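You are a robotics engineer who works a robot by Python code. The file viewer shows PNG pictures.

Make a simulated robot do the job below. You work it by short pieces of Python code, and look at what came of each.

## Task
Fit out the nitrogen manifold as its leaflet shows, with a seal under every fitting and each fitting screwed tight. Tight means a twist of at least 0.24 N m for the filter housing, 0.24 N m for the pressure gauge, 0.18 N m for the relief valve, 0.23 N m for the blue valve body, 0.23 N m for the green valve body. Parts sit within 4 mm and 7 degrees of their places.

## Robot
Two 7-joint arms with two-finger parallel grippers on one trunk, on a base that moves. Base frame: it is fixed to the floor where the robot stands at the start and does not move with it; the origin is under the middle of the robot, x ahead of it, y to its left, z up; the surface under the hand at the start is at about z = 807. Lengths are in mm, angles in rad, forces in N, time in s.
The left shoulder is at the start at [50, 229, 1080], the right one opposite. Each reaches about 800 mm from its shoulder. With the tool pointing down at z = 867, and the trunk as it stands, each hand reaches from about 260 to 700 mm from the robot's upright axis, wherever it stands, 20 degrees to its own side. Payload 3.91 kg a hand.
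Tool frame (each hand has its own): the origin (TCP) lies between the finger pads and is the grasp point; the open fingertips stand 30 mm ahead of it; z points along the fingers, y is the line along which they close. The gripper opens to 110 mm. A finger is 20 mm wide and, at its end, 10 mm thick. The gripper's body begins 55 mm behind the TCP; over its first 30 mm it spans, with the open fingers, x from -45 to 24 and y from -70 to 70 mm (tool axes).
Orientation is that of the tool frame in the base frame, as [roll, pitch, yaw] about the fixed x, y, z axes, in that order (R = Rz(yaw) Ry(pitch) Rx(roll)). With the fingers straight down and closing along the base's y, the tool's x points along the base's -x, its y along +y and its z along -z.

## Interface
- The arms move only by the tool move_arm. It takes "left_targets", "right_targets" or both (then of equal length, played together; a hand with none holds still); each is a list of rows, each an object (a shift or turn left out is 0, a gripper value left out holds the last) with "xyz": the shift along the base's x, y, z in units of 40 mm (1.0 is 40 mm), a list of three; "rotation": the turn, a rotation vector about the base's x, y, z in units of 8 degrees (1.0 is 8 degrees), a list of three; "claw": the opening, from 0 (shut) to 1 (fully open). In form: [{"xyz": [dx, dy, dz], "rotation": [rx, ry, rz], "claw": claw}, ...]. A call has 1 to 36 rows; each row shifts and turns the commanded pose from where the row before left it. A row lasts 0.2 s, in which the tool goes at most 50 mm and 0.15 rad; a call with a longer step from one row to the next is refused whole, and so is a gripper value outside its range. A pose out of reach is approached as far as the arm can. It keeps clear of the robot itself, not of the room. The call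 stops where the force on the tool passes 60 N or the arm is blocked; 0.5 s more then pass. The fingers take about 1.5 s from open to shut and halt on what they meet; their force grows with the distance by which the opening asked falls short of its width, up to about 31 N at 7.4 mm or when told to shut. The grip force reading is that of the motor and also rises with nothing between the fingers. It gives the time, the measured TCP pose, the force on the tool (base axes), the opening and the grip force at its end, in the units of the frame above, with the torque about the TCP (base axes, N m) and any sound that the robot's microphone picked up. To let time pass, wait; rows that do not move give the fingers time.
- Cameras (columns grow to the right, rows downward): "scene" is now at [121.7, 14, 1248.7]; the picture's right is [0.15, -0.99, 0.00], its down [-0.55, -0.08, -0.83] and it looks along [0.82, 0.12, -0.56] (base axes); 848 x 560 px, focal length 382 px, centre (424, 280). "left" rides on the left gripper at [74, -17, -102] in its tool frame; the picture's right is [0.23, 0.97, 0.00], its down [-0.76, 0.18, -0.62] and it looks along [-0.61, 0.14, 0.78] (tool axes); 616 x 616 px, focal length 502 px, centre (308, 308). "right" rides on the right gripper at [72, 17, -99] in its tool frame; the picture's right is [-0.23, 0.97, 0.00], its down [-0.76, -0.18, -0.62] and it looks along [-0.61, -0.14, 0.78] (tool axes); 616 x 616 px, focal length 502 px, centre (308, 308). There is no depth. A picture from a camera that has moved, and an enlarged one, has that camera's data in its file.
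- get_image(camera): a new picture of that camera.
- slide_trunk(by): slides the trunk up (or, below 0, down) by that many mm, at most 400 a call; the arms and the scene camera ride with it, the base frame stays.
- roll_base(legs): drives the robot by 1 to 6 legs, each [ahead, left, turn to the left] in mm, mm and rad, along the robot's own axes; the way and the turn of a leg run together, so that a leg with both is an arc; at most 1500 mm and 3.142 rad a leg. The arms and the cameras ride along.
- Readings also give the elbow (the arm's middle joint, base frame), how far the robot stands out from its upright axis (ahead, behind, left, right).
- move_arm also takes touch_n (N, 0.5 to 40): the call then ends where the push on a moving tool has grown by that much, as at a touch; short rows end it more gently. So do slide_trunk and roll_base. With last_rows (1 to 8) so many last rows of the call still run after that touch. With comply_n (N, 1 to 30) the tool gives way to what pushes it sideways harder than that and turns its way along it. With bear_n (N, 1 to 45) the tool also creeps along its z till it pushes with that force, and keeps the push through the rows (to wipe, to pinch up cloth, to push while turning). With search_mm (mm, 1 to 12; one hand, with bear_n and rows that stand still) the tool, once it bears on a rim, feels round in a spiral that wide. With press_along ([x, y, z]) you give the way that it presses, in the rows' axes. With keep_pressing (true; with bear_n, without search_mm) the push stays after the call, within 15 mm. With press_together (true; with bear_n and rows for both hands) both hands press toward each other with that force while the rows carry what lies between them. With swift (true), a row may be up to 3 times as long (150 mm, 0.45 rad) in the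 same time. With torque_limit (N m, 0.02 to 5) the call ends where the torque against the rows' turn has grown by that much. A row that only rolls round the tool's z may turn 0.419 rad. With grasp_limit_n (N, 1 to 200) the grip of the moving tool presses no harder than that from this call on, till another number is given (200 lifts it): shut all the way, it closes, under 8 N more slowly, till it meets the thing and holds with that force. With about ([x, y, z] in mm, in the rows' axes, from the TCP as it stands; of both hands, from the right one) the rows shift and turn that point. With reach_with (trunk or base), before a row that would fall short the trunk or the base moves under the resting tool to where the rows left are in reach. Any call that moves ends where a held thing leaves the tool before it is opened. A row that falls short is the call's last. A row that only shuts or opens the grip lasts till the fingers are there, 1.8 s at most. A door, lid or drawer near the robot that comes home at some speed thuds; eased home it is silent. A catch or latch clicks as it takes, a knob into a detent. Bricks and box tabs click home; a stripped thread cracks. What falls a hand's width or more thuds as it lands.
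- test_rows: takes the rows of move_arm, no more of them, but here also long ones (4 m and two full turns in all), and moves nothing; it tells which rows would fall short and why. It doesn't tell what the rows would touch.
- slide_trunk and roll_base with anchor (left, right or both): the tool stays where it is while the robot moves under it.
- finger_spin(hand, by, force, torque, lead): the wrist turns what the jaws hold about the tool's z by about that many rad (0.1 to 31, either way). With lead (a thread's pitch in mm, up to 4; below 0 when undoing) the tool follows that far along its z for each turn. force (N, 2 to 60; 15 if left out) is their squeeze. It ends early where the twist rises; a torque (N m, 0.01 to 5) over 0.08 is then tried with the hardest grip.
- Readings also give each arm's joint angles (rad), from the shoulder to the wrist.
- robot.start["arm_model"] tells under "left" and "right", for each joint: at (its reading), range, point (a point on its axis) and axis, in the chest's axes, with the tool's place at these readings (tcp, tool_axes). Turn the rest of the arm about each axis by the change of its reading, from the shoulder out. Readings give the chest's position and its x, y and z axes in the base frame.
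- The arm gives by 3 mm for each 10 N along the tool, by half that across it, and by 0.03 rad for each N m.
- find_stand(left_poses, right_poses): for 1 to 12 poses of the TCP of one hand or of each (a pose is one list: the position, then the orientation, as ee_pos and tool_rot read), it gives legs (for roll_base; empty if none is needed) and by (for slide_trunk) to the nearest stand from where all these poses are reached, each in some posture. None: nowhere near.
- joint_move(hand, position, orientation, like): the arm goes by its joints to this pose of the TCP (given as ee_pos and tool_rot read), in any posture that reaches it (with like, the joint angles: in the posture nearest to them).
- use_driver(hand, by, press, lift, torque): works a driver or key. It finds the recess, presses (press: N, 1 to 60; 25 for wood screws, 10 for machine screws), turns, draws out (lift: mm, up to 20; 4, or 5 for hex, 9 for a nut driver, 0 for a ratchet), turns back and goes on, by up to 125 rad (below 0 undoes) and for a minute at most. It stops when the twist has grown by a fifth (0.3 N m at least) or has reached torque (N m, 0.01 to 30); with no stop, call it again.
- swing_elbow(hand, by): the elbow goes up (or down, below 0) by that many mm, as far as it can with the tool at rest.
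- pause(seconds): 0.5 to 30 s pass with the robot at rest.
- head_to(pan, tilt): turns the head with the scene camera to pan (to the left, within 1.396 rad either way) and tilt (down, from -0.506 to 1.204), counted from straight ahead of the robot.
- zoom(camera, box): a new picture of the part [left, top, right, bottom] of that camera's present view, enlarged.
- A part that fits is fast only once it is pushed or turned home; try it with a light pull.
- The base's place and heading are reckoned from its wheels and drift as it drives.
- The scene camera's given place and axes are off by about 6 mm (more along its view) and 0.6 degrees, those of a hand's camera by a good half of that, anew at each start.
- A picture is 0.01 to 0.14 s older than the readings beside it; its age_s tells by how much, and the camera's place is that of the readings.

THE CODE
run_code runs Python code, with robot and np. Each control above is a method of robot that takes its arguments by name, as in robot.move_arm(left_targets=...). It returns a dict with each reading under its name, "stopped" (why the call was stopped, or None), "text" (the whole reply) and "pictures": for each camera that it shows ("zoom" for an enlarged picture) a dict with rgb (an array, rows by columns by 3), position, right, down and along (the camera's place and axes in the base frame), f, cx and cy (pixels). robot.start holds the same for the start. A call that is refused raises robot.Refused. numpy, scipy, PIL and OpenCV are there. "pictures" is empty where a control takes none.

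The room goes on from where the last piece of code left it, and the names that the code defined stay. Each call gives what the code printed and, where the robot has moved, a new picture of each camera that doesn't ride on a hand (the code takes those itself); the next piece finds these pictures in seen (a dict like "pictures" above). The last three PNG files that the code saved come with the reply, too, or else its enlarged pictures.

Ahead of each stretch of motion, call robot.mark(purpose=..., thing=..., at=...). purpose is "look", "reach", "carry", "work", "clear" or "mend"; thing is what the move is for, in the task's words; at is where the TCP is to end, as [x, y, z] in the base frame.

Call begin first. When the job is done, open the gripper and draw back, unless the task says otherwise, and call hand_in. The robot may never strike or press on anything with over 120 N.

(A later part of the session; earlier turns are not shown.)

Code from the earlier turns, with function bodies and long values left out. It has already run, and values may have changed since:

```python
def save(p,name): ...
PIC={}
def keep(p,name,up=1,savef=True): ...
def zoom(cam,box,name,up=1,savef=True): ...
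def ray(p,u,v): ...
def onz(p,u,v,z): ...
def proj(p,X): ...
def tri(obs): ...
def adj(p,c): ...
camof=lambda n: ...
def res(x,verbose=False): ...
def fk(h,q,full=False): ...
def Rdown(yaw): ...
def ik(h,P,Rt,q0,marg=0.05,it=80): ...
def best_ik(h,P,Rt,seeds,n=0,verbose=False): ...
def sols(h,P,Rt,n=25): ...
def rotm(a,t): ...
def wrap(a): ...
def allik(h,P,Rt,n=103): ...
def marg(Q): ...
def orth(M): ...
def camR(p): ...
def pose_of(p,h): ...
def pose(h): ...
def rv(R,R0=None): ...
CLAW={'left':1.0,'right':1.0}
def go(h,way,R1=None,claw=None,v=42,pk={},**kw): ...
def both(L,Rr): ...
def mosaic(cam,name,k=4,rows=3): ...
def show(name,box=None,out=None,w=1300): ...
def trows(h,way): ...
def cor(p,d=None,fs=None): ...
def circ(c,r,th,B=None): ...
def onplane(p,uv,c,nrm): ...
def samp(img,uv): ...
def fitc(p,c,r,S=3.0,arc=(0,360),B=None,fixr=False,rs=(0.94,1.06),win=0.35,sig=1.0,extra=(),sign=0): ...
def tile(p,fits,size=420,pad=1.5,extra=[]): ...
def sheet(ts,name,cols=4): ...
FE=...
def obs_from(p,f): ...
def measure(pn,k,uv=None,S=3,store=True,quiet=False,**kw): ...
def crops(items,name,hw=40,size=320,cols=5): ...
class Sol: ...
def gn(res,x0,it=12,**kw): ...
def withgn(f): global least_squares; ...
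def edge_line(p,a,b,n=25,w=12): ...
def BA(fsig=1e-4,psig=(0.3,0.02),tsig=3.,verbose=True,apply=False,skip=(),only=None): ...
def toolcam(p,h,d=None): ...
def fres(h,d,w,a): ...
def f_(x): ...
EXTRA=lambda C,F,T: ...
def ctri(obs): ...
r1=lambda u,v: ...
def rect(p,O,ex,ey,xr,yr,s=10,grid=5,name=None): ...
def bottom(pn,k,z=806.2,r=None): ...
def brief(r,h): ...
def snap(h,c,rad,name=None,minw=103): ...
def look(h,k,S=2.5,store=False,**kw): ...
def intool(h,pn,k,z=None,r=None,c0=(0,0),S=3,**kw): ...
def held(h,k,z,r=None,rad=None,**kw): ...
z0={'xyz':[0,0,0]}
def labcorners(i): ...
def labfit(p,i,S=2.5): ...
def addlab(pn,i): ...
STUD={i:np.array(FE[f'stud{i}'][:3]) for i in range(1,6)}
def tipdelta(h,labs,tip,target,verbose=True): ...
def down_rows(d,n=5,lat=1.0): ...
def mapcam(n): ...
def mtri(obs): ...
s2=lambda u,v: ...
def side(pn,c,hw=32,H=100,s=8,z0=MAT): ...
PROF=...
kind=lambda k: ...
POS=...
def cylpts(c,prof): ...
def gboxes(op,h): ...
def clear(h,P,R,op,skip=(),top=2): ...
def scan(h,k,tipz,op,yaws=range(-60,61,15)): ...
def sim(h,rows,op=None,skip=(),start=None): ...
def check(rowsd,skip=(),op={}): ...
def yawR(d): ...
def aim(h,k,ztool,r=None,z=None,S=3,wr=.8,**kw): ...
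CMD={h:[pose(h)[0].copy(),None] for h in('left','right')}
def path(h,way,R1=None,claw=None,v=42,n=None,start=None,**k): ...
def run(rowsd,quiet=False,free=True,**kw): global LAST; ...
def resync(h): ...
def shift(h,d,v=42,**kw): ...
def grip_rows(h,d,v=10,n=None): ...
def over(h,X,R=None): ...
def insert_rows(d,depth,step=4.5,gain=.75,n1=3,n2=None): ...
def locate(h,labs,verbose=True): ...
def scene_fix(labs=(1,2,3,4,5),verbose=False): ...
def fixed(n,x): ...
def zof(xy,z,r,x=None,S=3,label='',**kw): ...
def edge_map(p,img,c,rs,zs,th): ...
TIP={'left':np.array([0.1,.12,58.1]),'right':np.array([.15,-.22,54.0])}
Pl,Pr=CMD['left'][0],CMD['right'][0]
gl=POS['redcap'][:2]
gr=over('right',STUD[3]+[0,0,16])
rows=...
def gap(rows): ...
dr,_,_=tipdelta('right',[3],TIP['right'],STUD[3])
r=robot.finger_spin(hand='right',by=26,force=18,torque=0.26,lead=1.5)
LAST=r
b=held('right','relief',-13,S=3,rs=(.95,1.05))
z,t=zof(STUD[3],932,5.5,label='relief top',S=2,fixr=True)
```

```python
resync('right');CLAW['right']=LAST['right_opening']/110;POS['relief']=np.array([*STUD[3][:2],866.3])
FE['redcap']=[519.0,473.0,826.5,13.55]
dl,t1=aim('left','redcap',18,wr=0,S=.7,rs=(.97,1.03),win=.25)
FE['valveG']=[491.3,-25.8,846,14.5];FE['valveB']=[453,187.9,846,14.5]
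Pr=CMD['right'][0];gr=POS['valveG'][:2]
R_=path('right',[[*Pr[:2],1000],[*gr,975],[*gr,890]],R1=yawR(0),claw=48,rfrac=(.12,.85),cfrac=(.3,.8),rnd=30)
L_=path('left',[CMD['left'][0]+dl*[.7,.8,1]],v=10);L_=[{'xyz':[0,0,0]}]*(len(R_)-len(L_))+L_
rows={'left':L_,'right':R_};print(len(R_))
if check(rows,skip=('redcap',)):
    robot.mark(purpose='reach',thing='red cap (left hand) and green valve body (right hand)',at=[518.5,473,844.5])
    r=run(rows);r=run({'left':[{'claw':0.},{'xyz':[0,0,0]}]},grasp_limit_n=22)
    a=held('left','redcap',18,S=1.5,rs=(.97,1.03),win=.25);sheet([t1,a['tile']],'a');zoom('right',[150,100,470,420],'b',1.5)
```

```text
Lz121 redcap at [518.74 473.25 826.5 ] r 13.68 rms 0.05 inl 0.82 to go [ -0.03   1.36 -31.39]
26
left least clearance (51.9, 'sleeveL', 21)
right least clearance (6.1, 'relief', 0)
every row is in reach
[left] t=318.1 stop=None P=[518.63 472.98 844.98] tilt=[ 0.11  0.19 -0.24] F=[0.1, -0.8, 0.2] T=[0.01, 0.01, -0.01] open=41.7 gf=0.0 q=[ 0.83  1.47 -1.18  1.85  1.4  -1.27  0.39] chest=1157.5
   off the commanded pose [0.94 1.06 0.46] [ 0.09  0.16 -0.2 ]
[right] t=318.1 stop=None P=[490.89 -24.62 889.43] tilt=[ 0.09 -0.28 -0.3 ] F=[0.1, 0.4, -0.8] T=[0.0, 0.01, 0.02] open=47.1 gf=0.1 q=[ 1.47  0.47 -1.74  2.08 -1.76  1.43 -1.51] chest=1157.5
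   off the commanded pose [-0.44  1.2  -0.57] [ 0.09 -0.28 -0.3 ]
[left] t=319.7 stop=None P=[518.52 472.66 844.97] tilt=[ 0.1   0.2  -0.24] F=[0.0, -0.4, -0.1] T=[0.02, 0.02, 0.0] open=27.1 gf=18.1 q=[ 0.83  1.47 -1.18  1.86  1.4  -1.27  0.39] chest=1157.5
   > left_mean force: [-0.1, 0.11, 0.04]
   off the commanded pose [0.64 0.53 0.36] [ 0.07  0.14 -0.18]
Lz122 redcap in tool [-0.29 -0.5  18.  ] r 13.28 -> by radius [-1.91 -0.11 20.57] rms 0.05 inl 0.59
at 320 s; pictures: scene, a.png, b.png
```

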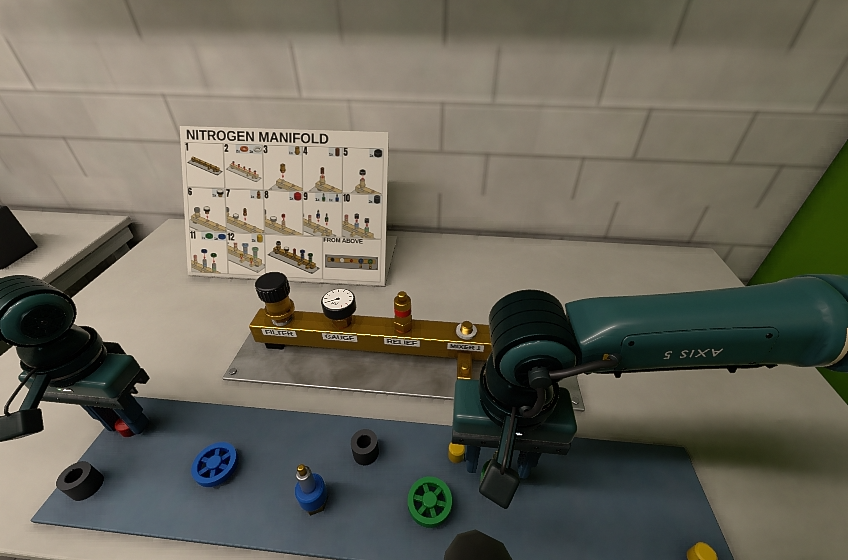

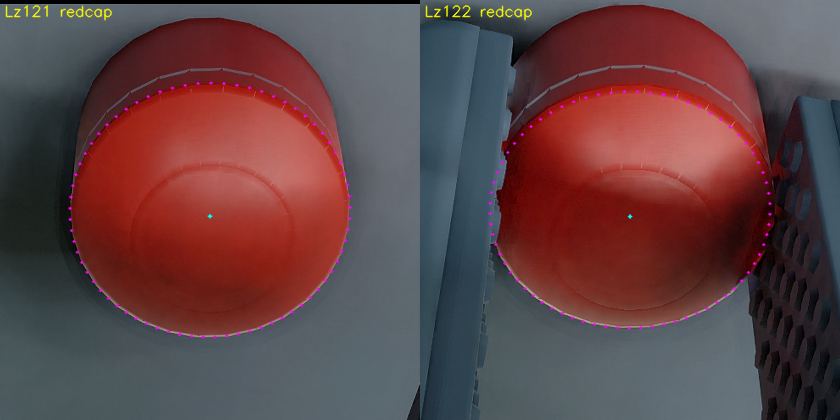

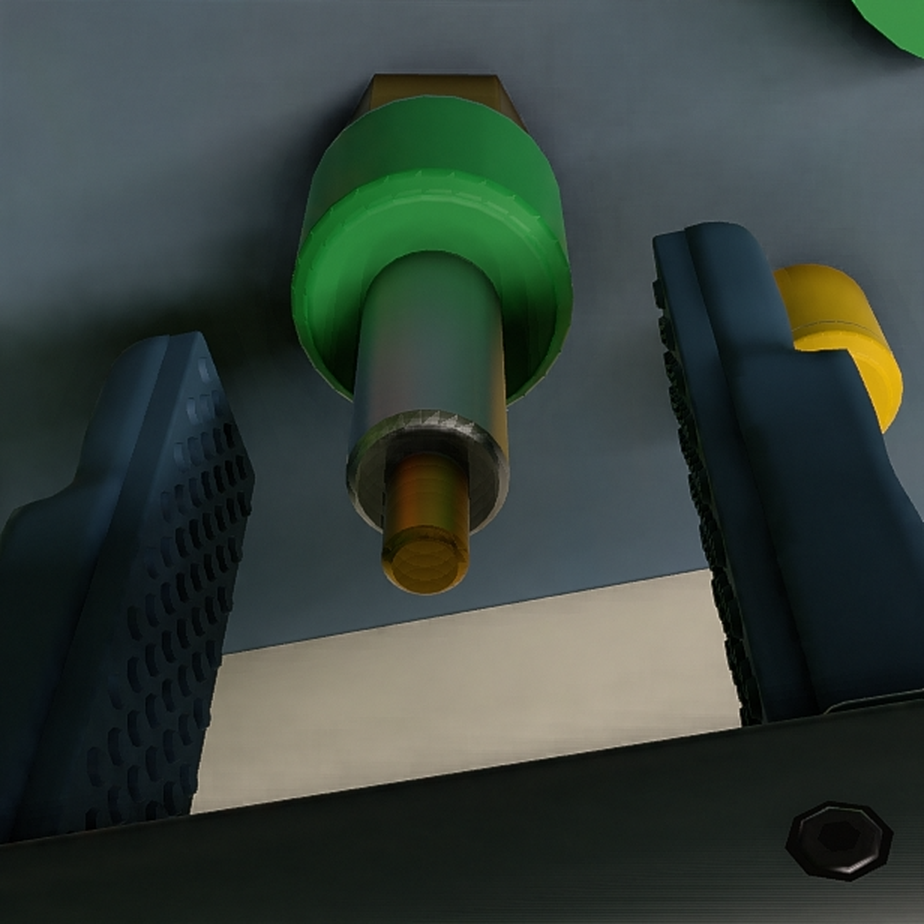

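```python
NEAR={'left':(-68,45),'right':(-45,68)}
def foot(h,k,z,r,S=1.5,c0=(0,0),rad=None,arc=None):
    P,R=pose(h);n=snap(h,P+R@[0,0,z-8],rad or r+14);return intool(h,n,k,z,r=r,S=S,arc=arc or NEAR[h],fixr=True,c0=c0)
f0=foot('left','redcap foot',38.5,13.95)
# green valve: collar's lower edge and its shoulder
n=snap('right',[491.3,-25.8,835],34);p=cor(PIC[n])
fa=fitc(p,[491.3,-25.8,844.5],16.5,S=2,rs=(.97,1.03),arc=(60,300),win=.25);fb=fitc(p,[491.3,-25.8,819.5],16.5,S=2,arc=(115,235),fixr=True,win=.25);fb['col']=(0,255,255)
for f in(fa,fb):print(f['c'],f['r'],f['inl'])
n2=snap('right',[491.3,-25.8,890],14);p2=cor(PIC[n2]);fc=fitc(p2,[491.3,-25.8,894.5],3.1,S=2,rs=(.9,1.1),win=.15);print(fc['c'],fc['r'],fc['inl'])
sheet([f0['tile'],('g',tile(p,[fa,fb])),('pin',tile(p2,[fc],pad=3))],'a');print(pose('right')[0])
```

```text
Lz123 redcap foot in tool [-2.22  0.05 38.5 ] r 13.95 -> by radius [-2.22  0.05 38.5 ] rms 0.03 inl 1.00
[491.59 -26.02 844.5 ] 16.439982826337257 0.7375
[492.34 -26.18 819.5 ] 16.5 0.9
[491.76 -26.08 894.5 ] 2.9988176448915542 0.775
[490.89 -24.61 889.82]
at 320 s; pictures: a.png
```

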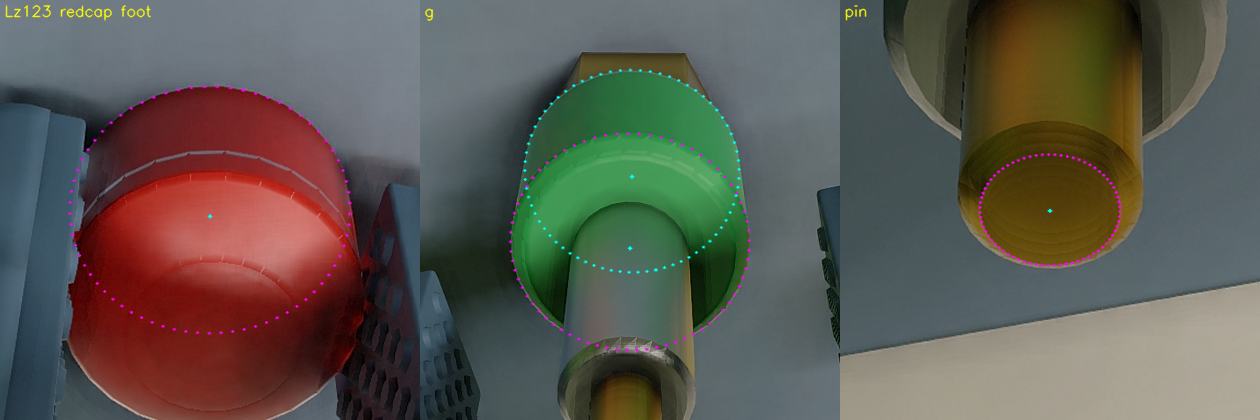

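```python
ts=[]
def az(p,c): return np.degrees(np.arctan2(*(p['position']-np.array(c))[[1,0]]))
for pn in['Lz121','L2m','S2m','p1']:
    p=mapcam(pn);c=np.array([518.7,472.5,806.5]);a=az(p,c)
    f1=fitc(p,c,13.9,S=2.5,arc=(a-80,a+80),rs=(.94,1.04),win=.25)
    f2=fitc(p,[*f1['c'][:2],826],13.9,S=1.5,arc=(a+100,a+260),rs=(.97,1.03),win=.25);f2['col']=(0,255,0)
    f3=fitc(p,[*f1['c'][:2],830.5],7.8,S=1.5,rs=(.95,1.05),win=.25);f3['col']=(0,255,255)
    print(pn,[(f['c'][:2],round(f['r'],2),round(f['inl'],2)) for f in(f1,f2,f3)],p['position']);ts.append((pn,tile(p,[f1,f2,f3],pad=1.2)))
sheet(ts,'a')
```

```text
Lz121 [(array([520.41, 473.68]), np.float64(13.89), np.float64(0.98)), (array([519.08, 473.34]), np.float64(13.67), np.float64(0.8)), (array([521.73, 473.83]), np.float64(8.14), np.float64(0.42))] [441.   452.54 982.5 ]
L2m [(array([520.43, 472.83]), np.float64(13.94), np.float64(0.87)), (array([519.12, 472.06]), np.float64(13.84), np.float64(1.0)), (array([519.39, 472.38]), np.float64(8.03), np.float64(0.98))] [ 386.49  382.43 1166.65]
S2m [(array([521.12, 473.02]), np.float64(14.58), np.float64(0.57)), (array([518.98, 470.54]), np.float64(13.76), np.float64(1.0)), (array([519.8 , 471.62]), np.float64(7.87), np.float64(0.59))] [ 275.9    39.7  1309.17]
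p1 [(array([520.35, 472.8 ]), np.float64(13.87), np.float64(0.91)), (array([518.36, 470.69]), np.float64(13.18), np.float64(0.67)), (array([518.64, 470.86]), np.float64(8.01), np.float64(0.38))] [ 125.93   16.25 1237.97]
at 320 s; pictures: a.png
```

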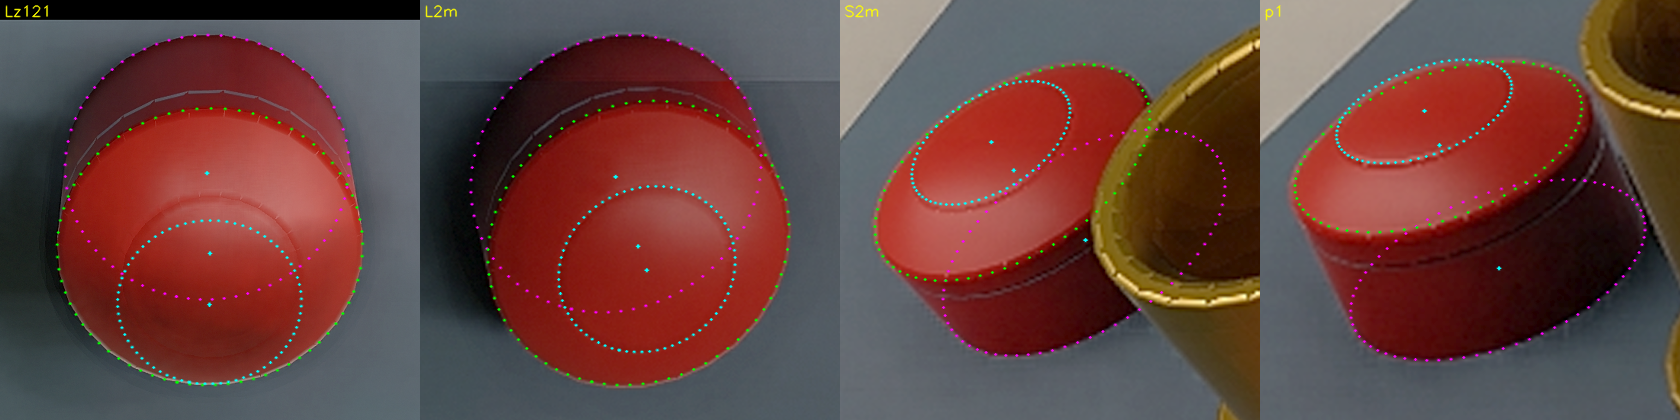

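```python
PROF['redcap']=[(14,0,17),(8,17,22)]
TIP['left']=np.array([-2.05,.12,38.6]);RELT=np.array([*STUD[3][:2],932.6])
Pl=CMD['left'][0];gl=over('left',RELT+[0,0,15])
P,R=pose('right');dr=np.array([491.7,-26.1,806.5])-(P+R@[0,0,49.5]);print(dr)
L_=path('left',[[*Pl[:2],950],[610,250,1005],[*gl[:2],1015],gl],R1=yawR(0),rnd=30);R_=path('right',[CMD['right'][0]+dr*[.7,.7,1]],n=8)
rows={'left':L_,'right':R_+[{'xyz':[0,0,0]}]*(len(L_)-len(R_))}
if gap(rows)>200 and check(rows,skip=('redcap','valveG'),op={'left':28}):
    robot.mark(purpose='carry',thing='red cap onto the relief valve; right hand reaches round the green valve body',at=[697,113,959])
    r=run(rows)
    f1=foot('left','redcap foot',38.5,13.95,c0=(-2.2,0),S=1);dl,_,_=tipdelta('left',[3],TIP['left'],RELT)
    P,R=pose('right');n=snap('right',P+R@[0,0,20],34);a=intool('right',n,'valveG shoulder',11.5,r=16.45,S=2,arc=(-110,110),fixr=True,win=.25)
    sheet([f1['tile'],a['tile']],'a');zoom('scene',[365,245,440,325],'b',1.2)
```

```text
[  0.56  -1.58 -33.82]
left least clearance (23.2, 'relief', 14)
right least clearance (16.9, 'yellowM', 5)
every row is in reach
[left] t=323.1 stop=None P=[698.8  113.9  985.89] tilt=[ 0.14  0.2  -0.19] F=[-0.5, -0.2, 0.2] T=[-0.03, -0.01, 0.04] open=27.1 gf=17.6 q=[ 1.47  0.33 -1.33  1.27  1.41 -1.74  0.92] chest=1157.4
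   off the commanded pose [ 1.79  0.74 -0.31] [ 0.14  0.2  -0.19]
[right] t=323.1 stop=None P=[491.55 -29.37 855.76] tilt=[ 0.03 -0.13 -0.26] F=[-0.5, 0.2, 1.6] T=[0.04, 0.0, 0.0] open=47.1 gf=0.1 q=[ 1.41  0.47 -1.79  2.04 -1.84  1.38 -1.52] chest=1157.4
   off the commanded pose [-0.09 -2.69 -0.3 ] [ 0.02 -0.09 -0.21]
Lz126 redcap foot in tool [-2.22  0.06 38.5 ] r 13.95 -> by radius [-2.22  0.06 38.5 ] rms 0.04 inl 0.84
left located with 4 corners, shift [ 0.24  0.51 -0.01] worst 0.5 
left tip at [700.97 114.61 947.27] to go [ -1.91  -1.33 -14.67] tilt [ 0.15  0.2  -0.22]
Rz128 valveG shoulder in tool [ 0.17  2.49 11.5 ] r 16.45 -> by radius [ 0.17  2.49 11.5 ] rms 0.07 inl 0.55
at 323 s; pictures: scene, a.png, b.png
```

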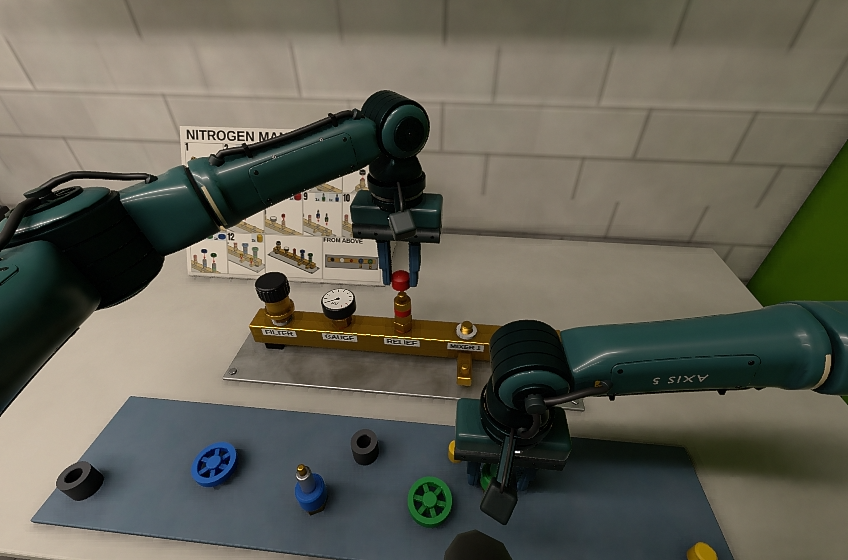

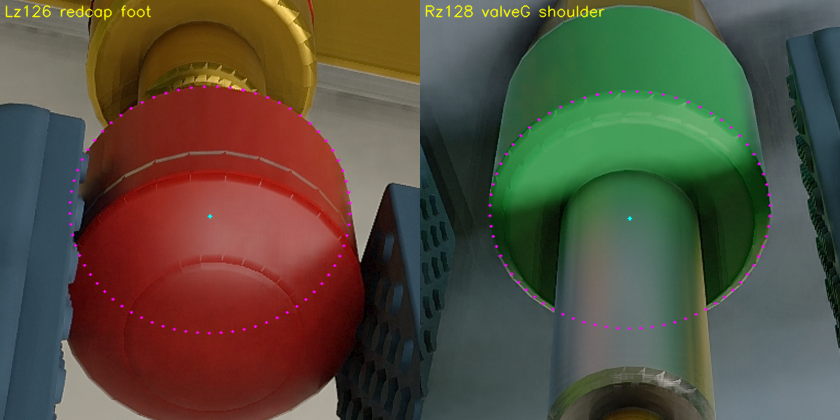

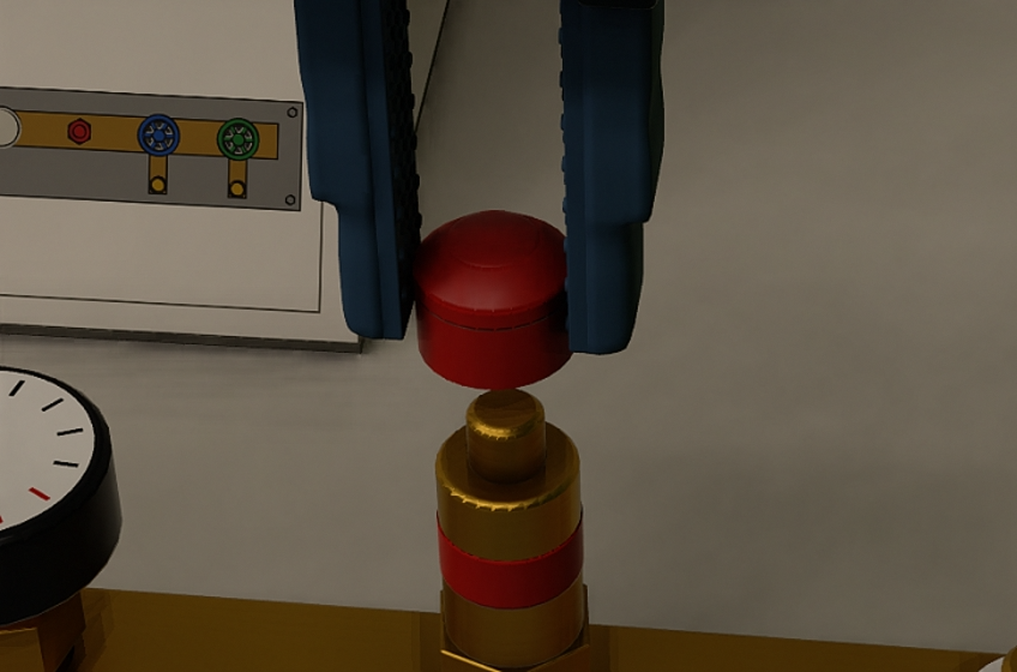

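```python
r=run({'left':insert_rows(dl,15.5,step=2.0,gain=.85)},touch_n=12)
dl,_,_=tipdelta('left',[3],TIP['left'],RELT);f1=foot('left','redcap foot',38.5,13.95,c0=(-2.2,0),S=1);sheet([f1['tile']],'a');zoom('scene',[365,255,440,335],'b',1.2);
```

```text
[left] t=325.9 stop=None P=[697.62 113.42 958.65] tilt=[ 0.19  0.08 -0.24] F=[1.7, 2.1, 4.0] T=[0.08, -0.02, 0.0] open=27.1 gf=18.1 q=[ 1.42  0.33 -1.35  1.28  1.38 -1.7   0.92] chest=1157.5
   > heard: snap
   off the commanded pose [1.88 1.24 2.68] [ 0.17  0.05 -0.21]
left located with 4 corners, shift [-0.79 -0.17  1.27] worst 0.3 
left tip at [698.82 113.52 921.31] to go [ 0.24 -0.24 11.29] tilt [ 0.19  0.08 -0.23]
Lz130 redcap foot in tool [-2.23  0.08 38.5 ] r 13.95 -> by radius [-2.23  0.08 38.5 ] rms 0.03 inl 0.97
at 326 s; pictures: scene, a.png, b.png
```

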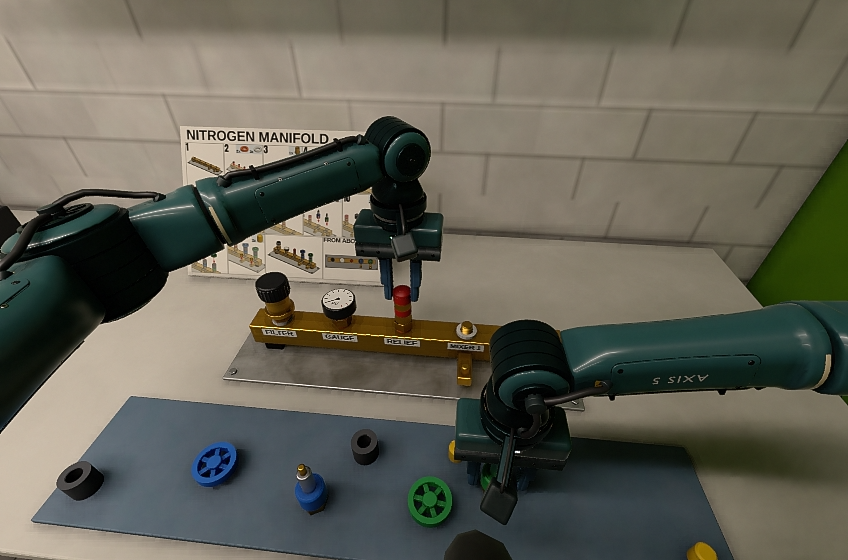

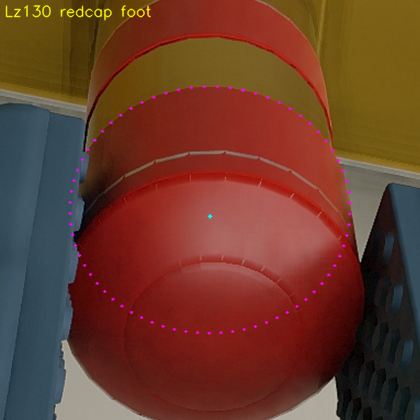

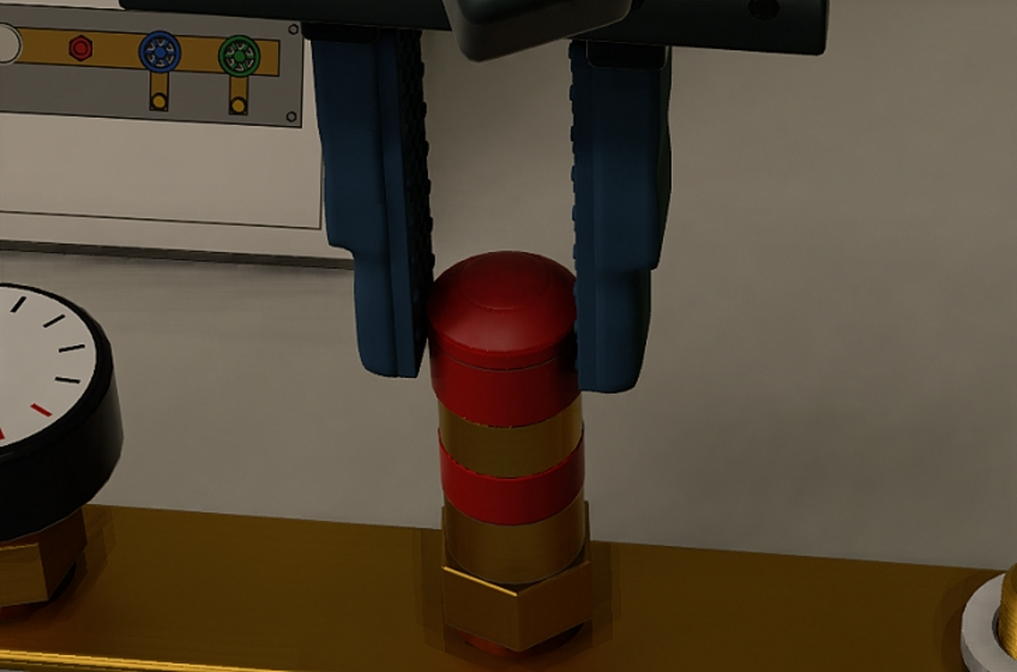

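```python
robot.mark(purpose='work',thing='press the red cap home; right hand grips the green valve body',at=[697,113,958])
r=run({'left':[{'xyz':[0,0,-1.5/40]},{'xyz':[0,0,-1.5/40]},z0,z0],'right':[{'xyz':[0,1.3/40,0]},z0,{'claw':0.},z0]},free=False,grasp_limit_n=25)
dl,_,_=tipdelta('left',[3],TIP['left'],RELT);f1=foot('left','redcap foot',38.5,13.95,c0=(-2.2,0),S=1)
def valve_in(h,zs=11.5,S=1.5):
    P,R=pose(h);n=snap(h,P+R@[0,0,20],34);a=intool(h,n,'shoulder',zs,r=16.45,S=S,arc=NEAR[h],fixr=True,win=.25);b=intool(h,n,'collar foot',zs+26.5,r=16.5,S=S,arc=NEAR[h],fixr=True,win=.25)
    return a,b
a,b=valve_in('right');sheet([a['tile'],b['tile']],'a');zoom('right',[150,100,470,420],'b',1.2);scan('left','valveB',17,48,range(-45,46,15))
```

```text
[left] t=327.3 stop=None P=[696.81 113.09 959.16] tilt=[ 0.26 -0.29 -0.28] F=[1.8, 1.3, 9.7] T=[0.1, -0.07, -0.04] open=27.2 gf=24.4 q=[ 1.42  0.33 -1.35  1.29  1.38 -1.7   0.93] chest=1155.7
   > left_mean force: [2.05, 1.9, 9.26]
   off the commanded pose [0.68 0.66 5.65] [ 0.21 -0.33 -0.22]
[right] t=327.3 stop=None P=[492.18 -26.4  855.28] tilt=[ 0.04 -0.16 -0.3 ] F=[-0.4, 0.1, -0.8] T=[-0.02, 0.03, 0.0] open=32.0 gf=24.4 q=[ 1.41  0.46 -1.79  2.04 -1.83  1.38 -1.52] chest=1155.7
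   > right_mean force: [0.85, -0.5, -0.1]
   off the commanded pose [ 0.56 -0.47 -0.72] [ 0.03 -0.1  -0.22]
left located with 4 corners, shift [-0.21  0.08  0.76] worst 0.4 
left tip at [698.86 113.46 921.34] to go [ 0.2  -0.18 11.26] tilt [ 0.27 -0.3  -0.3 ]
Lz132 redcap foot in tool [-2.19  0.08 38.5 ] r 13.95 -> by radius [-2.19  0.08 38.5 ] rms 0.03 inl 0.97
Rz133 shoulder in tool [ 0.3  -0.92 11.5 ] r 16.45 -> by radius [ 0.3  -0.92 11.5 ] rms 0.07 inl 0.63
Rz133 collar foot in tool [-0.8  -0.66 38.  ] r 16.50 -> by radius [-0.8  -0.66 38.  ] rms 0.07 inl 0.84
left valveB -45 [(53.6, 'sleeveM'), (79.4, 'wheelB')]
left valveB -30 [(54.5, 'sleeveM'), (77.3, 'wheelB')]
left valveB -15 [(47.8, 'sleeveM'), (76.7, 'wheelG')]
left valveB 0 [(39.4, 'sleeveM'), (77.6, 'wheelB')]
left valveB 15 [(32.7, 'sleeveM'), (77.0, 'wheelG')]
left valveB 30 [(28.7, 'sleeveM'), (77.2, 'wheelG')]
left valveB 45 [(29.0, 'sleeveM'), (80.7, 'wheelG')]
at 327 s; pictures: scene, a.png, b.png
```

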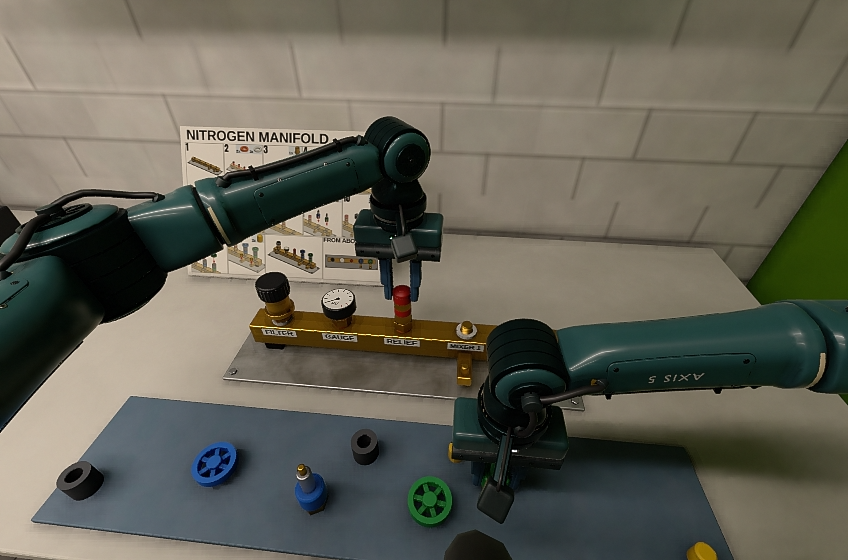

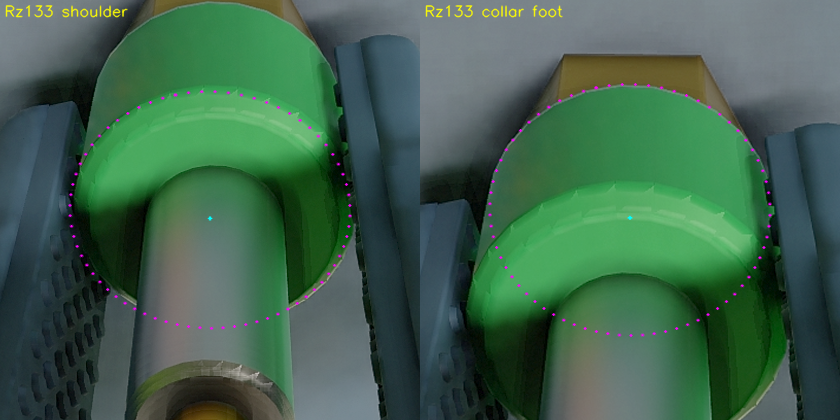

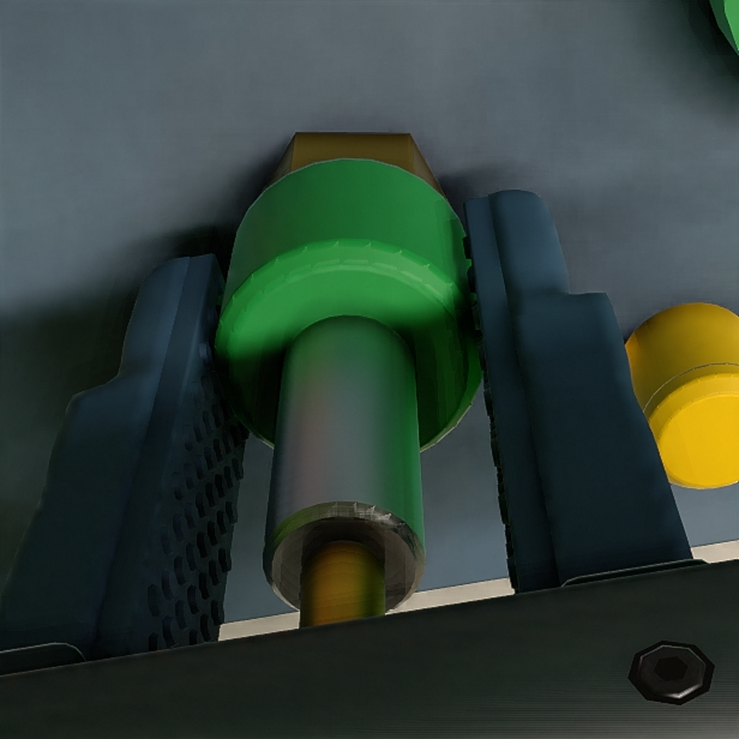

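```python
def valve_in(h,zs=11.3,S=1.5):
    P,R=pose(h);n=snap(h,P+R@[0,0,20],34);b=intool(h,n,'collar foot',zs+23,r=16.5,S=S,arc=NEAR[h],fixr=True,win=.25);a=intool(h,n,'shoulder',zs,r=16.45,S=.3,arc=NEAR[h],fixr=True,win=.2,c0=b['c'][:2])
    return a,b
a,b=valve_in('right')
robot.mark(purpose='clear',thing='red cap',at=[697,113,960])
r=run({'left':[{'xyz':[0,0,4.5/40]},{'claw':44/110}]},quiet=True);POS['redcap']=np.array([*STUD[3][:2],921.])
TIP['right']=np.array([b['c'][0],-.22,49.2])
Pl,Pr=CMD['left'][0],CMD['right'][0];gl=POS['valveB'][:2];gr=over('right',STUD[5]+[0,0,16])
rows=both(dict(way=[[*Pl[:2],1005],[*gl,975],[*gl,890]],R1=yawR(0),claw=48,rnd=28),dict(way=[[*Pr[:2],925],[*gr[:2],980],gr],R1=yawR(0),rnd=28))
print(gap(rows))
if gap(rows)>165 and check(rows,skip=('valveG',),op={'right':33}):
    robot.mark(purpose='carry',thing='green valve body onto the MIXER 2 stud; left hand reaches for the blue valve body',at=[699,-86.6,919])
    r=run(rows)
    a,b=valve_in('right');TIP['right'][0]=(a['c'][0]+b['c'][0])/2;dr,_,_=tipdelta('right',[5],TIP['right'],STUD[5]);sheet([a['tile'],b['tile']],'a');zoom('scene',[490,260,570,350],'b',1.2)
```

```text
Rz134 collar foot in tool [ 0.7  -0.24 34.3 ] r 16.50 -> by radius [ 0.7  -0.24 34.3 ] rms 0.05 inl 0.95
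Rz134 shoulder in tool [ 0.42 -0.91 11.3 ] r 16.45 -> by radius [ 0.42 -0.91 11.3 ] rms 0.06 inl 0.61
192.42688368337153
left least clearance (6.8, 'redcap', 0)
right least clearance (20.9, 'yellowM', 0)
every row is in reach
[left] t=330.8 stop=None P=[452.47 189.52 891.9 ] tilt=[0.02 0.16 0.14] F=[0.1, 0.3, -0.7] T=[0.02, -0.03, -0.03] open=48.2 gf=0.1 q=[ 1.12  0.88 -1.41  2.37  1.24 -1.64  1.46] chest=1156.7
   off the commanded pose [-0.48  1.62  1.9 ] [0.02 0.16 0.14]
[right] t=330.8 stop=None P=[698.48 -87.1  944.33] tilt=[-0.07 -0.09 -0.23] F=[0.4, 0.4, -2.0] T=[0.01, -0.01, 0.0] open=31.9 gf=24.4 q=[ 1.56  0.41 -1.62  1.31 -1.57  1.52 -2.25] chest=1156.7
   off the commanded pose [-1.15 -0.74  0.49] [-0.07 -0.09 -0.23]
Rz135 collar foot in tool [ 0.66 -0.25 34.3 ] r 16.50 -> by radius [ 0.66 -0.25 34.3 ] rms 0.04 inl 0.92
Rz135 shoulder in tool [ 0.4  -0.91 11.3 ] r 16.45 -> by radius [ 0.4  -0.91 11.3 ] rms 0.07 inl 0.53
right located with 4 corners, shift [0.86 0.36 0.61] worst 0.5 
right tip at [698.88 -87.   895.74] to go [  0.05   0.42 -17.1 ] tilt [-0.07 -0.09 -0.23]
at 331 s; pictures: scene, a.png, b.png
```

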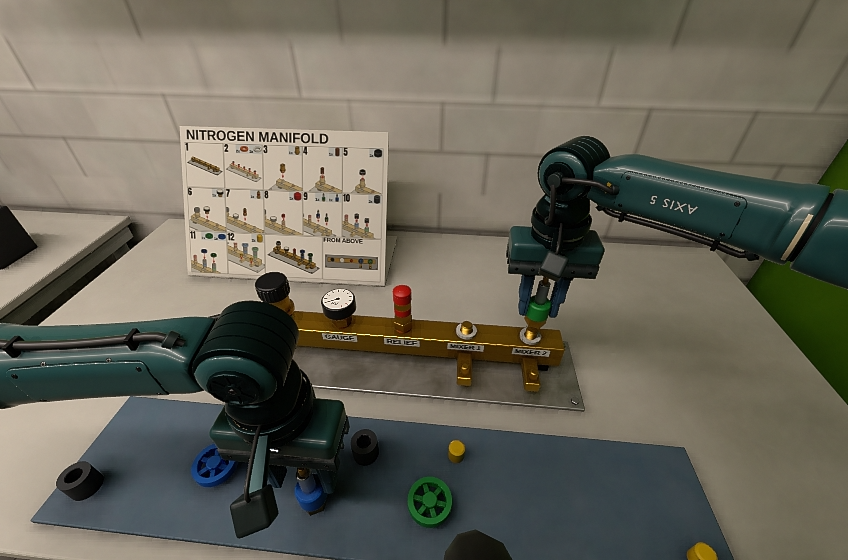

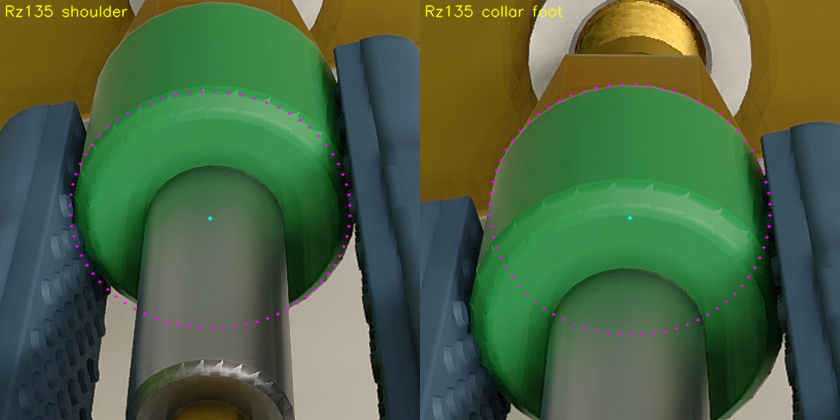

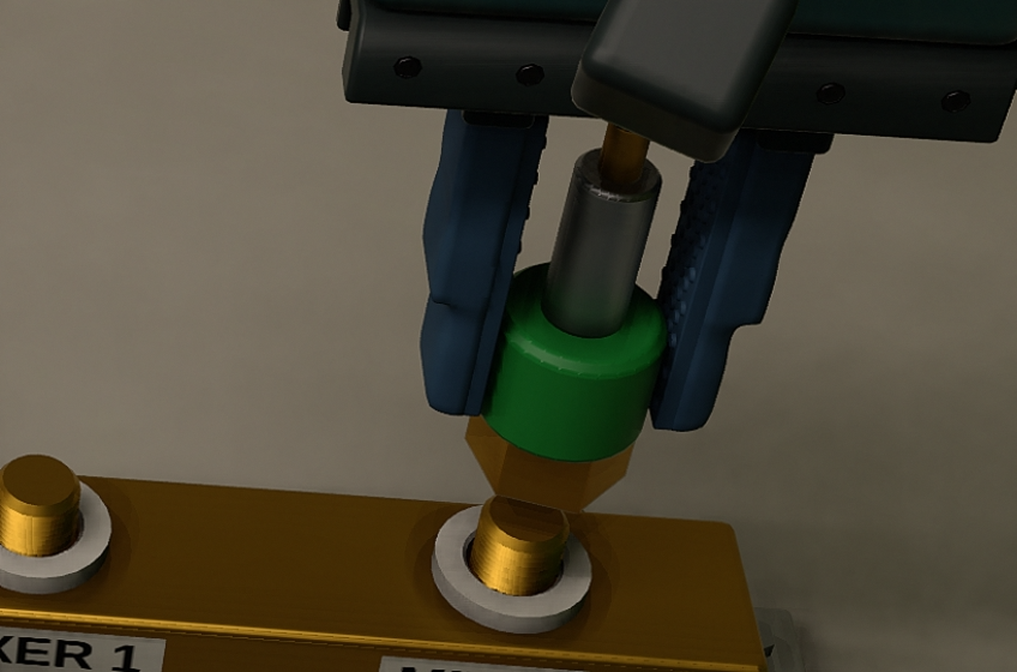

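```python
r=run({'right':insert_rows(dr+[.1,0,0],11.3,step=1.6,gain=.8)},touch_n=6)
dr,_,_=tipdelta('right',[5],TIP['right'],STUD[5]);a,b=valve_in('right')
zoom('scene',[490,270,570,360],'b',1.2);
```

```text
[right] t=332.9 stop=stopped in row 8 (right hand): the force on the tool changed by as much as was asked; the commanded pose now lies on the row's line, as far along as the tool got P=[699.24 -85.55 924.16] tilt=[-0.12 -0.02 -0.28] F=[0.2, -0.9, -1.8] T=[-0.09, -0.02, 0.03] open=31.9 gf=23.9 q=[ 1.52  0.41 -1.63  1.3  -1.59  1.48 -2.25] chest=1156.7
   > stopped in row 8 (right hand): the force on the tool changed by as much as was asked; the commanded pose now lies on the row's line, as far along as the tool got
   off the commanded pose [-0.28  0.63  8.62] [-0.11 -0.   -0.24]
right located with 4 corners, shift [0.68 0.06 0.84] worst 0.6 
right tip at [699.4  -85.79 875.79] to go [-0.47 -0.79  2.84] tilt [-0.11 -0.02 -0.29]
Rz138 collar foot in tool [ 0.58 -0.09 34.3 ] r 16.50 -> by radius [ 0.58 -0.09 34.3 ] rms 0.08 inl 0.87
Rz138 shoulder in tool [ 0.05 -0.52 11.3 ] r 16.45 -> by radius [ 0.05 -0.52 11.3 ] rms 0.05 inl 0.74
at 333 s; pictures: scene, b.png
```

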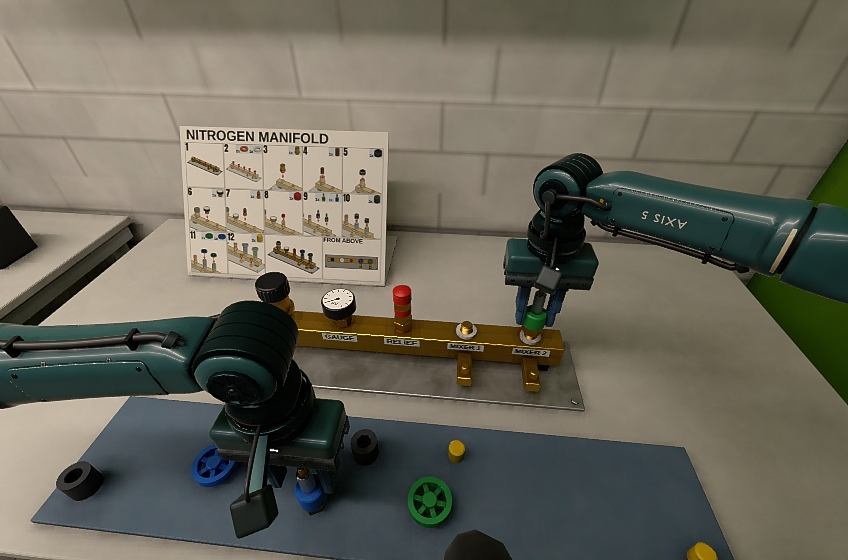

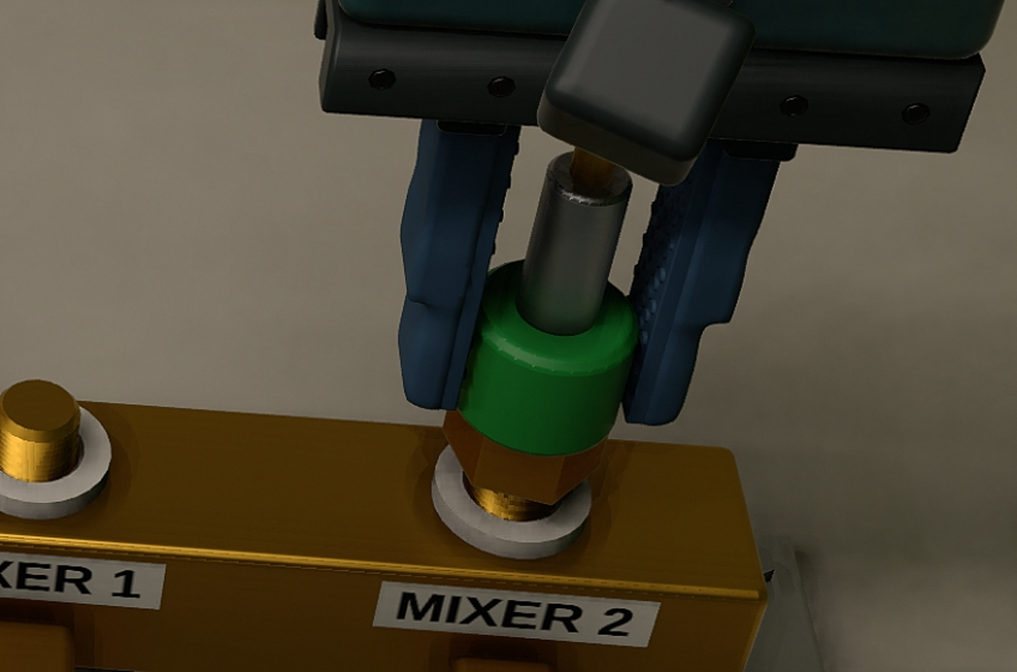

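```python
rows=[{'xyz':[-.3/40,-.65/40,-.8/40]}]+[{'xyz':[0,0,-1.3/40]}]*5
r=run({'right':rows},touch_n=7)
dr,_,_=tipdelta('right',[5],TIP['right'],STUD[5]);a,b=valve_in('right')
zoom('scene',[490,270,570,360],'b',1.2);
```

```text
[right] t=334.5 stop=None P=[699.27 -87.7  919.45] tilt=[ 0.02  0.12 -0.43] F=[-1.4, -0.8, -3.6] T=[-0.01, -0.01, -0.02] open=31.9 gf=24.3 q=[ 1.51  0.41 -1.64  1.29 -1.6   1.47 -2.25] chest=1156.7
   off the commanded pose [ 0.04 -0.88  2.59] [ 0.03  0.13 -0.4 ]
right located with 4 corners, shift [ 0.65  1.11 -0.88] worst 1.1 
right tip at [699.33 -86.65 869.38] to go [-0.39  0.07  9.26] tilt [ 0.02  0.12 -0.32]
Rz140 collar foot in tool [ 0.63 -0.07 34.3 ] r 16.50 -> by radius [ 0.63 -0.07 34.3 ] rms 0.07 inl 0.74
Rz140 shoulder in tool [ 0.12 -0.47 11.3 ] r 16.45 -> by radius [ 0.12 -0.47 11.3 ] rms 0.04 inl 0.74
at 334 s; pictures: scene, b.png
```

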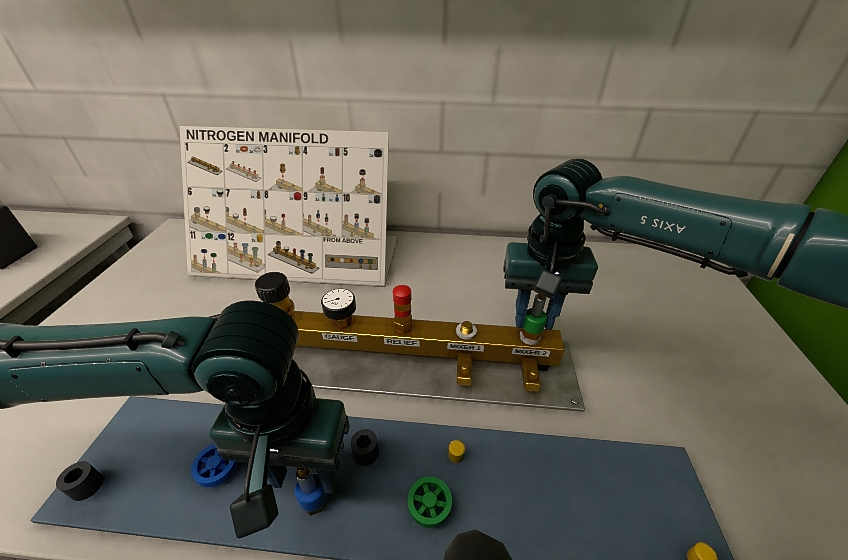

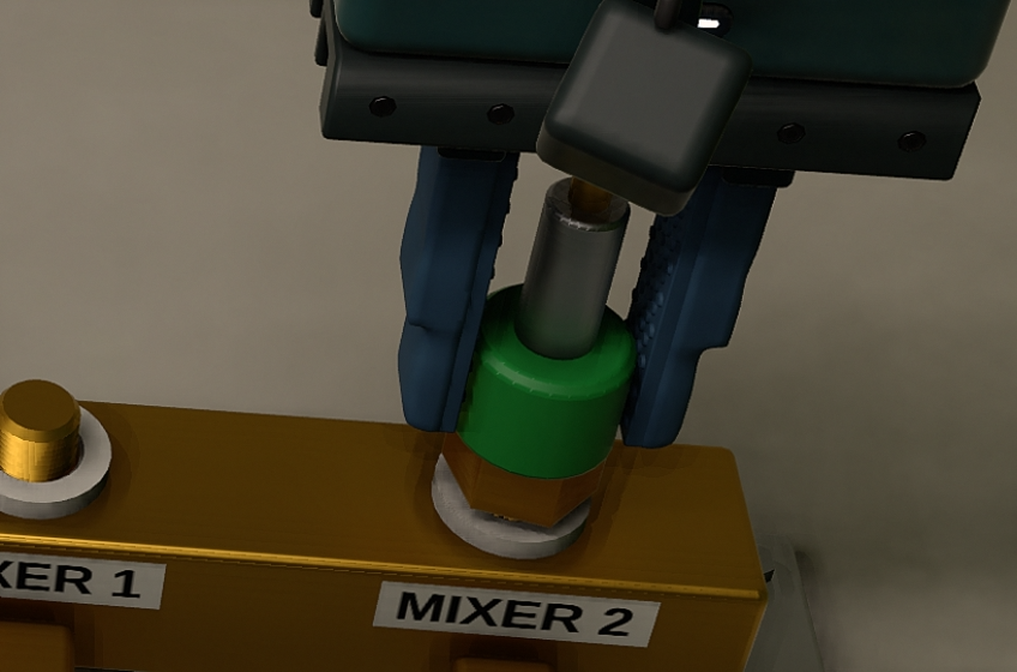

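```python
robot.mark(purpose='work',thing='screw the green valve body tight',at=[699,-86.6,915])
r=robot.finger_spin(hand='right',by=26,force=18,torque=0.32,lead=1.45);LAST=r;brief(r,'right')
x=scene_fix((2,3,4,5));z,t=zof(STUD[5],881.3,16.5,x,label='collar foot',S=2.5,fixr=True,arc=(115,225));print('foot',z-15.1);sheet([t],'a');zoom('scene',[490,270,570,360],'b',1.2);
```

```text
[right] t=400.6 stop=the twist at the wrist rose to the torque asked for P=[697.01 -85.7  914.16] tilt=[  -0.35   -0.09 -134.65] F=[0.4, -0.3, 1.0] T=[0.02, -0.04, 0.01] open=48.8 gf=0.0 q=[ 1.41  0.41 -1.48  1.3  -1.72  1.56  0.09] chest=1156.7
   > right_mean force: [-0.04, 0.15, 0.16]
   > fingers rolled: 18.832
   > strokes: 8
   > stopped: the twist at the wrist rose to the torque asked for
collar foot z 880.63 sideways [0.1  0.32] r 16.53 inl 0.68
foot 865.5347374950962
at 401 s; pictures: scene, a.png, b.png
```

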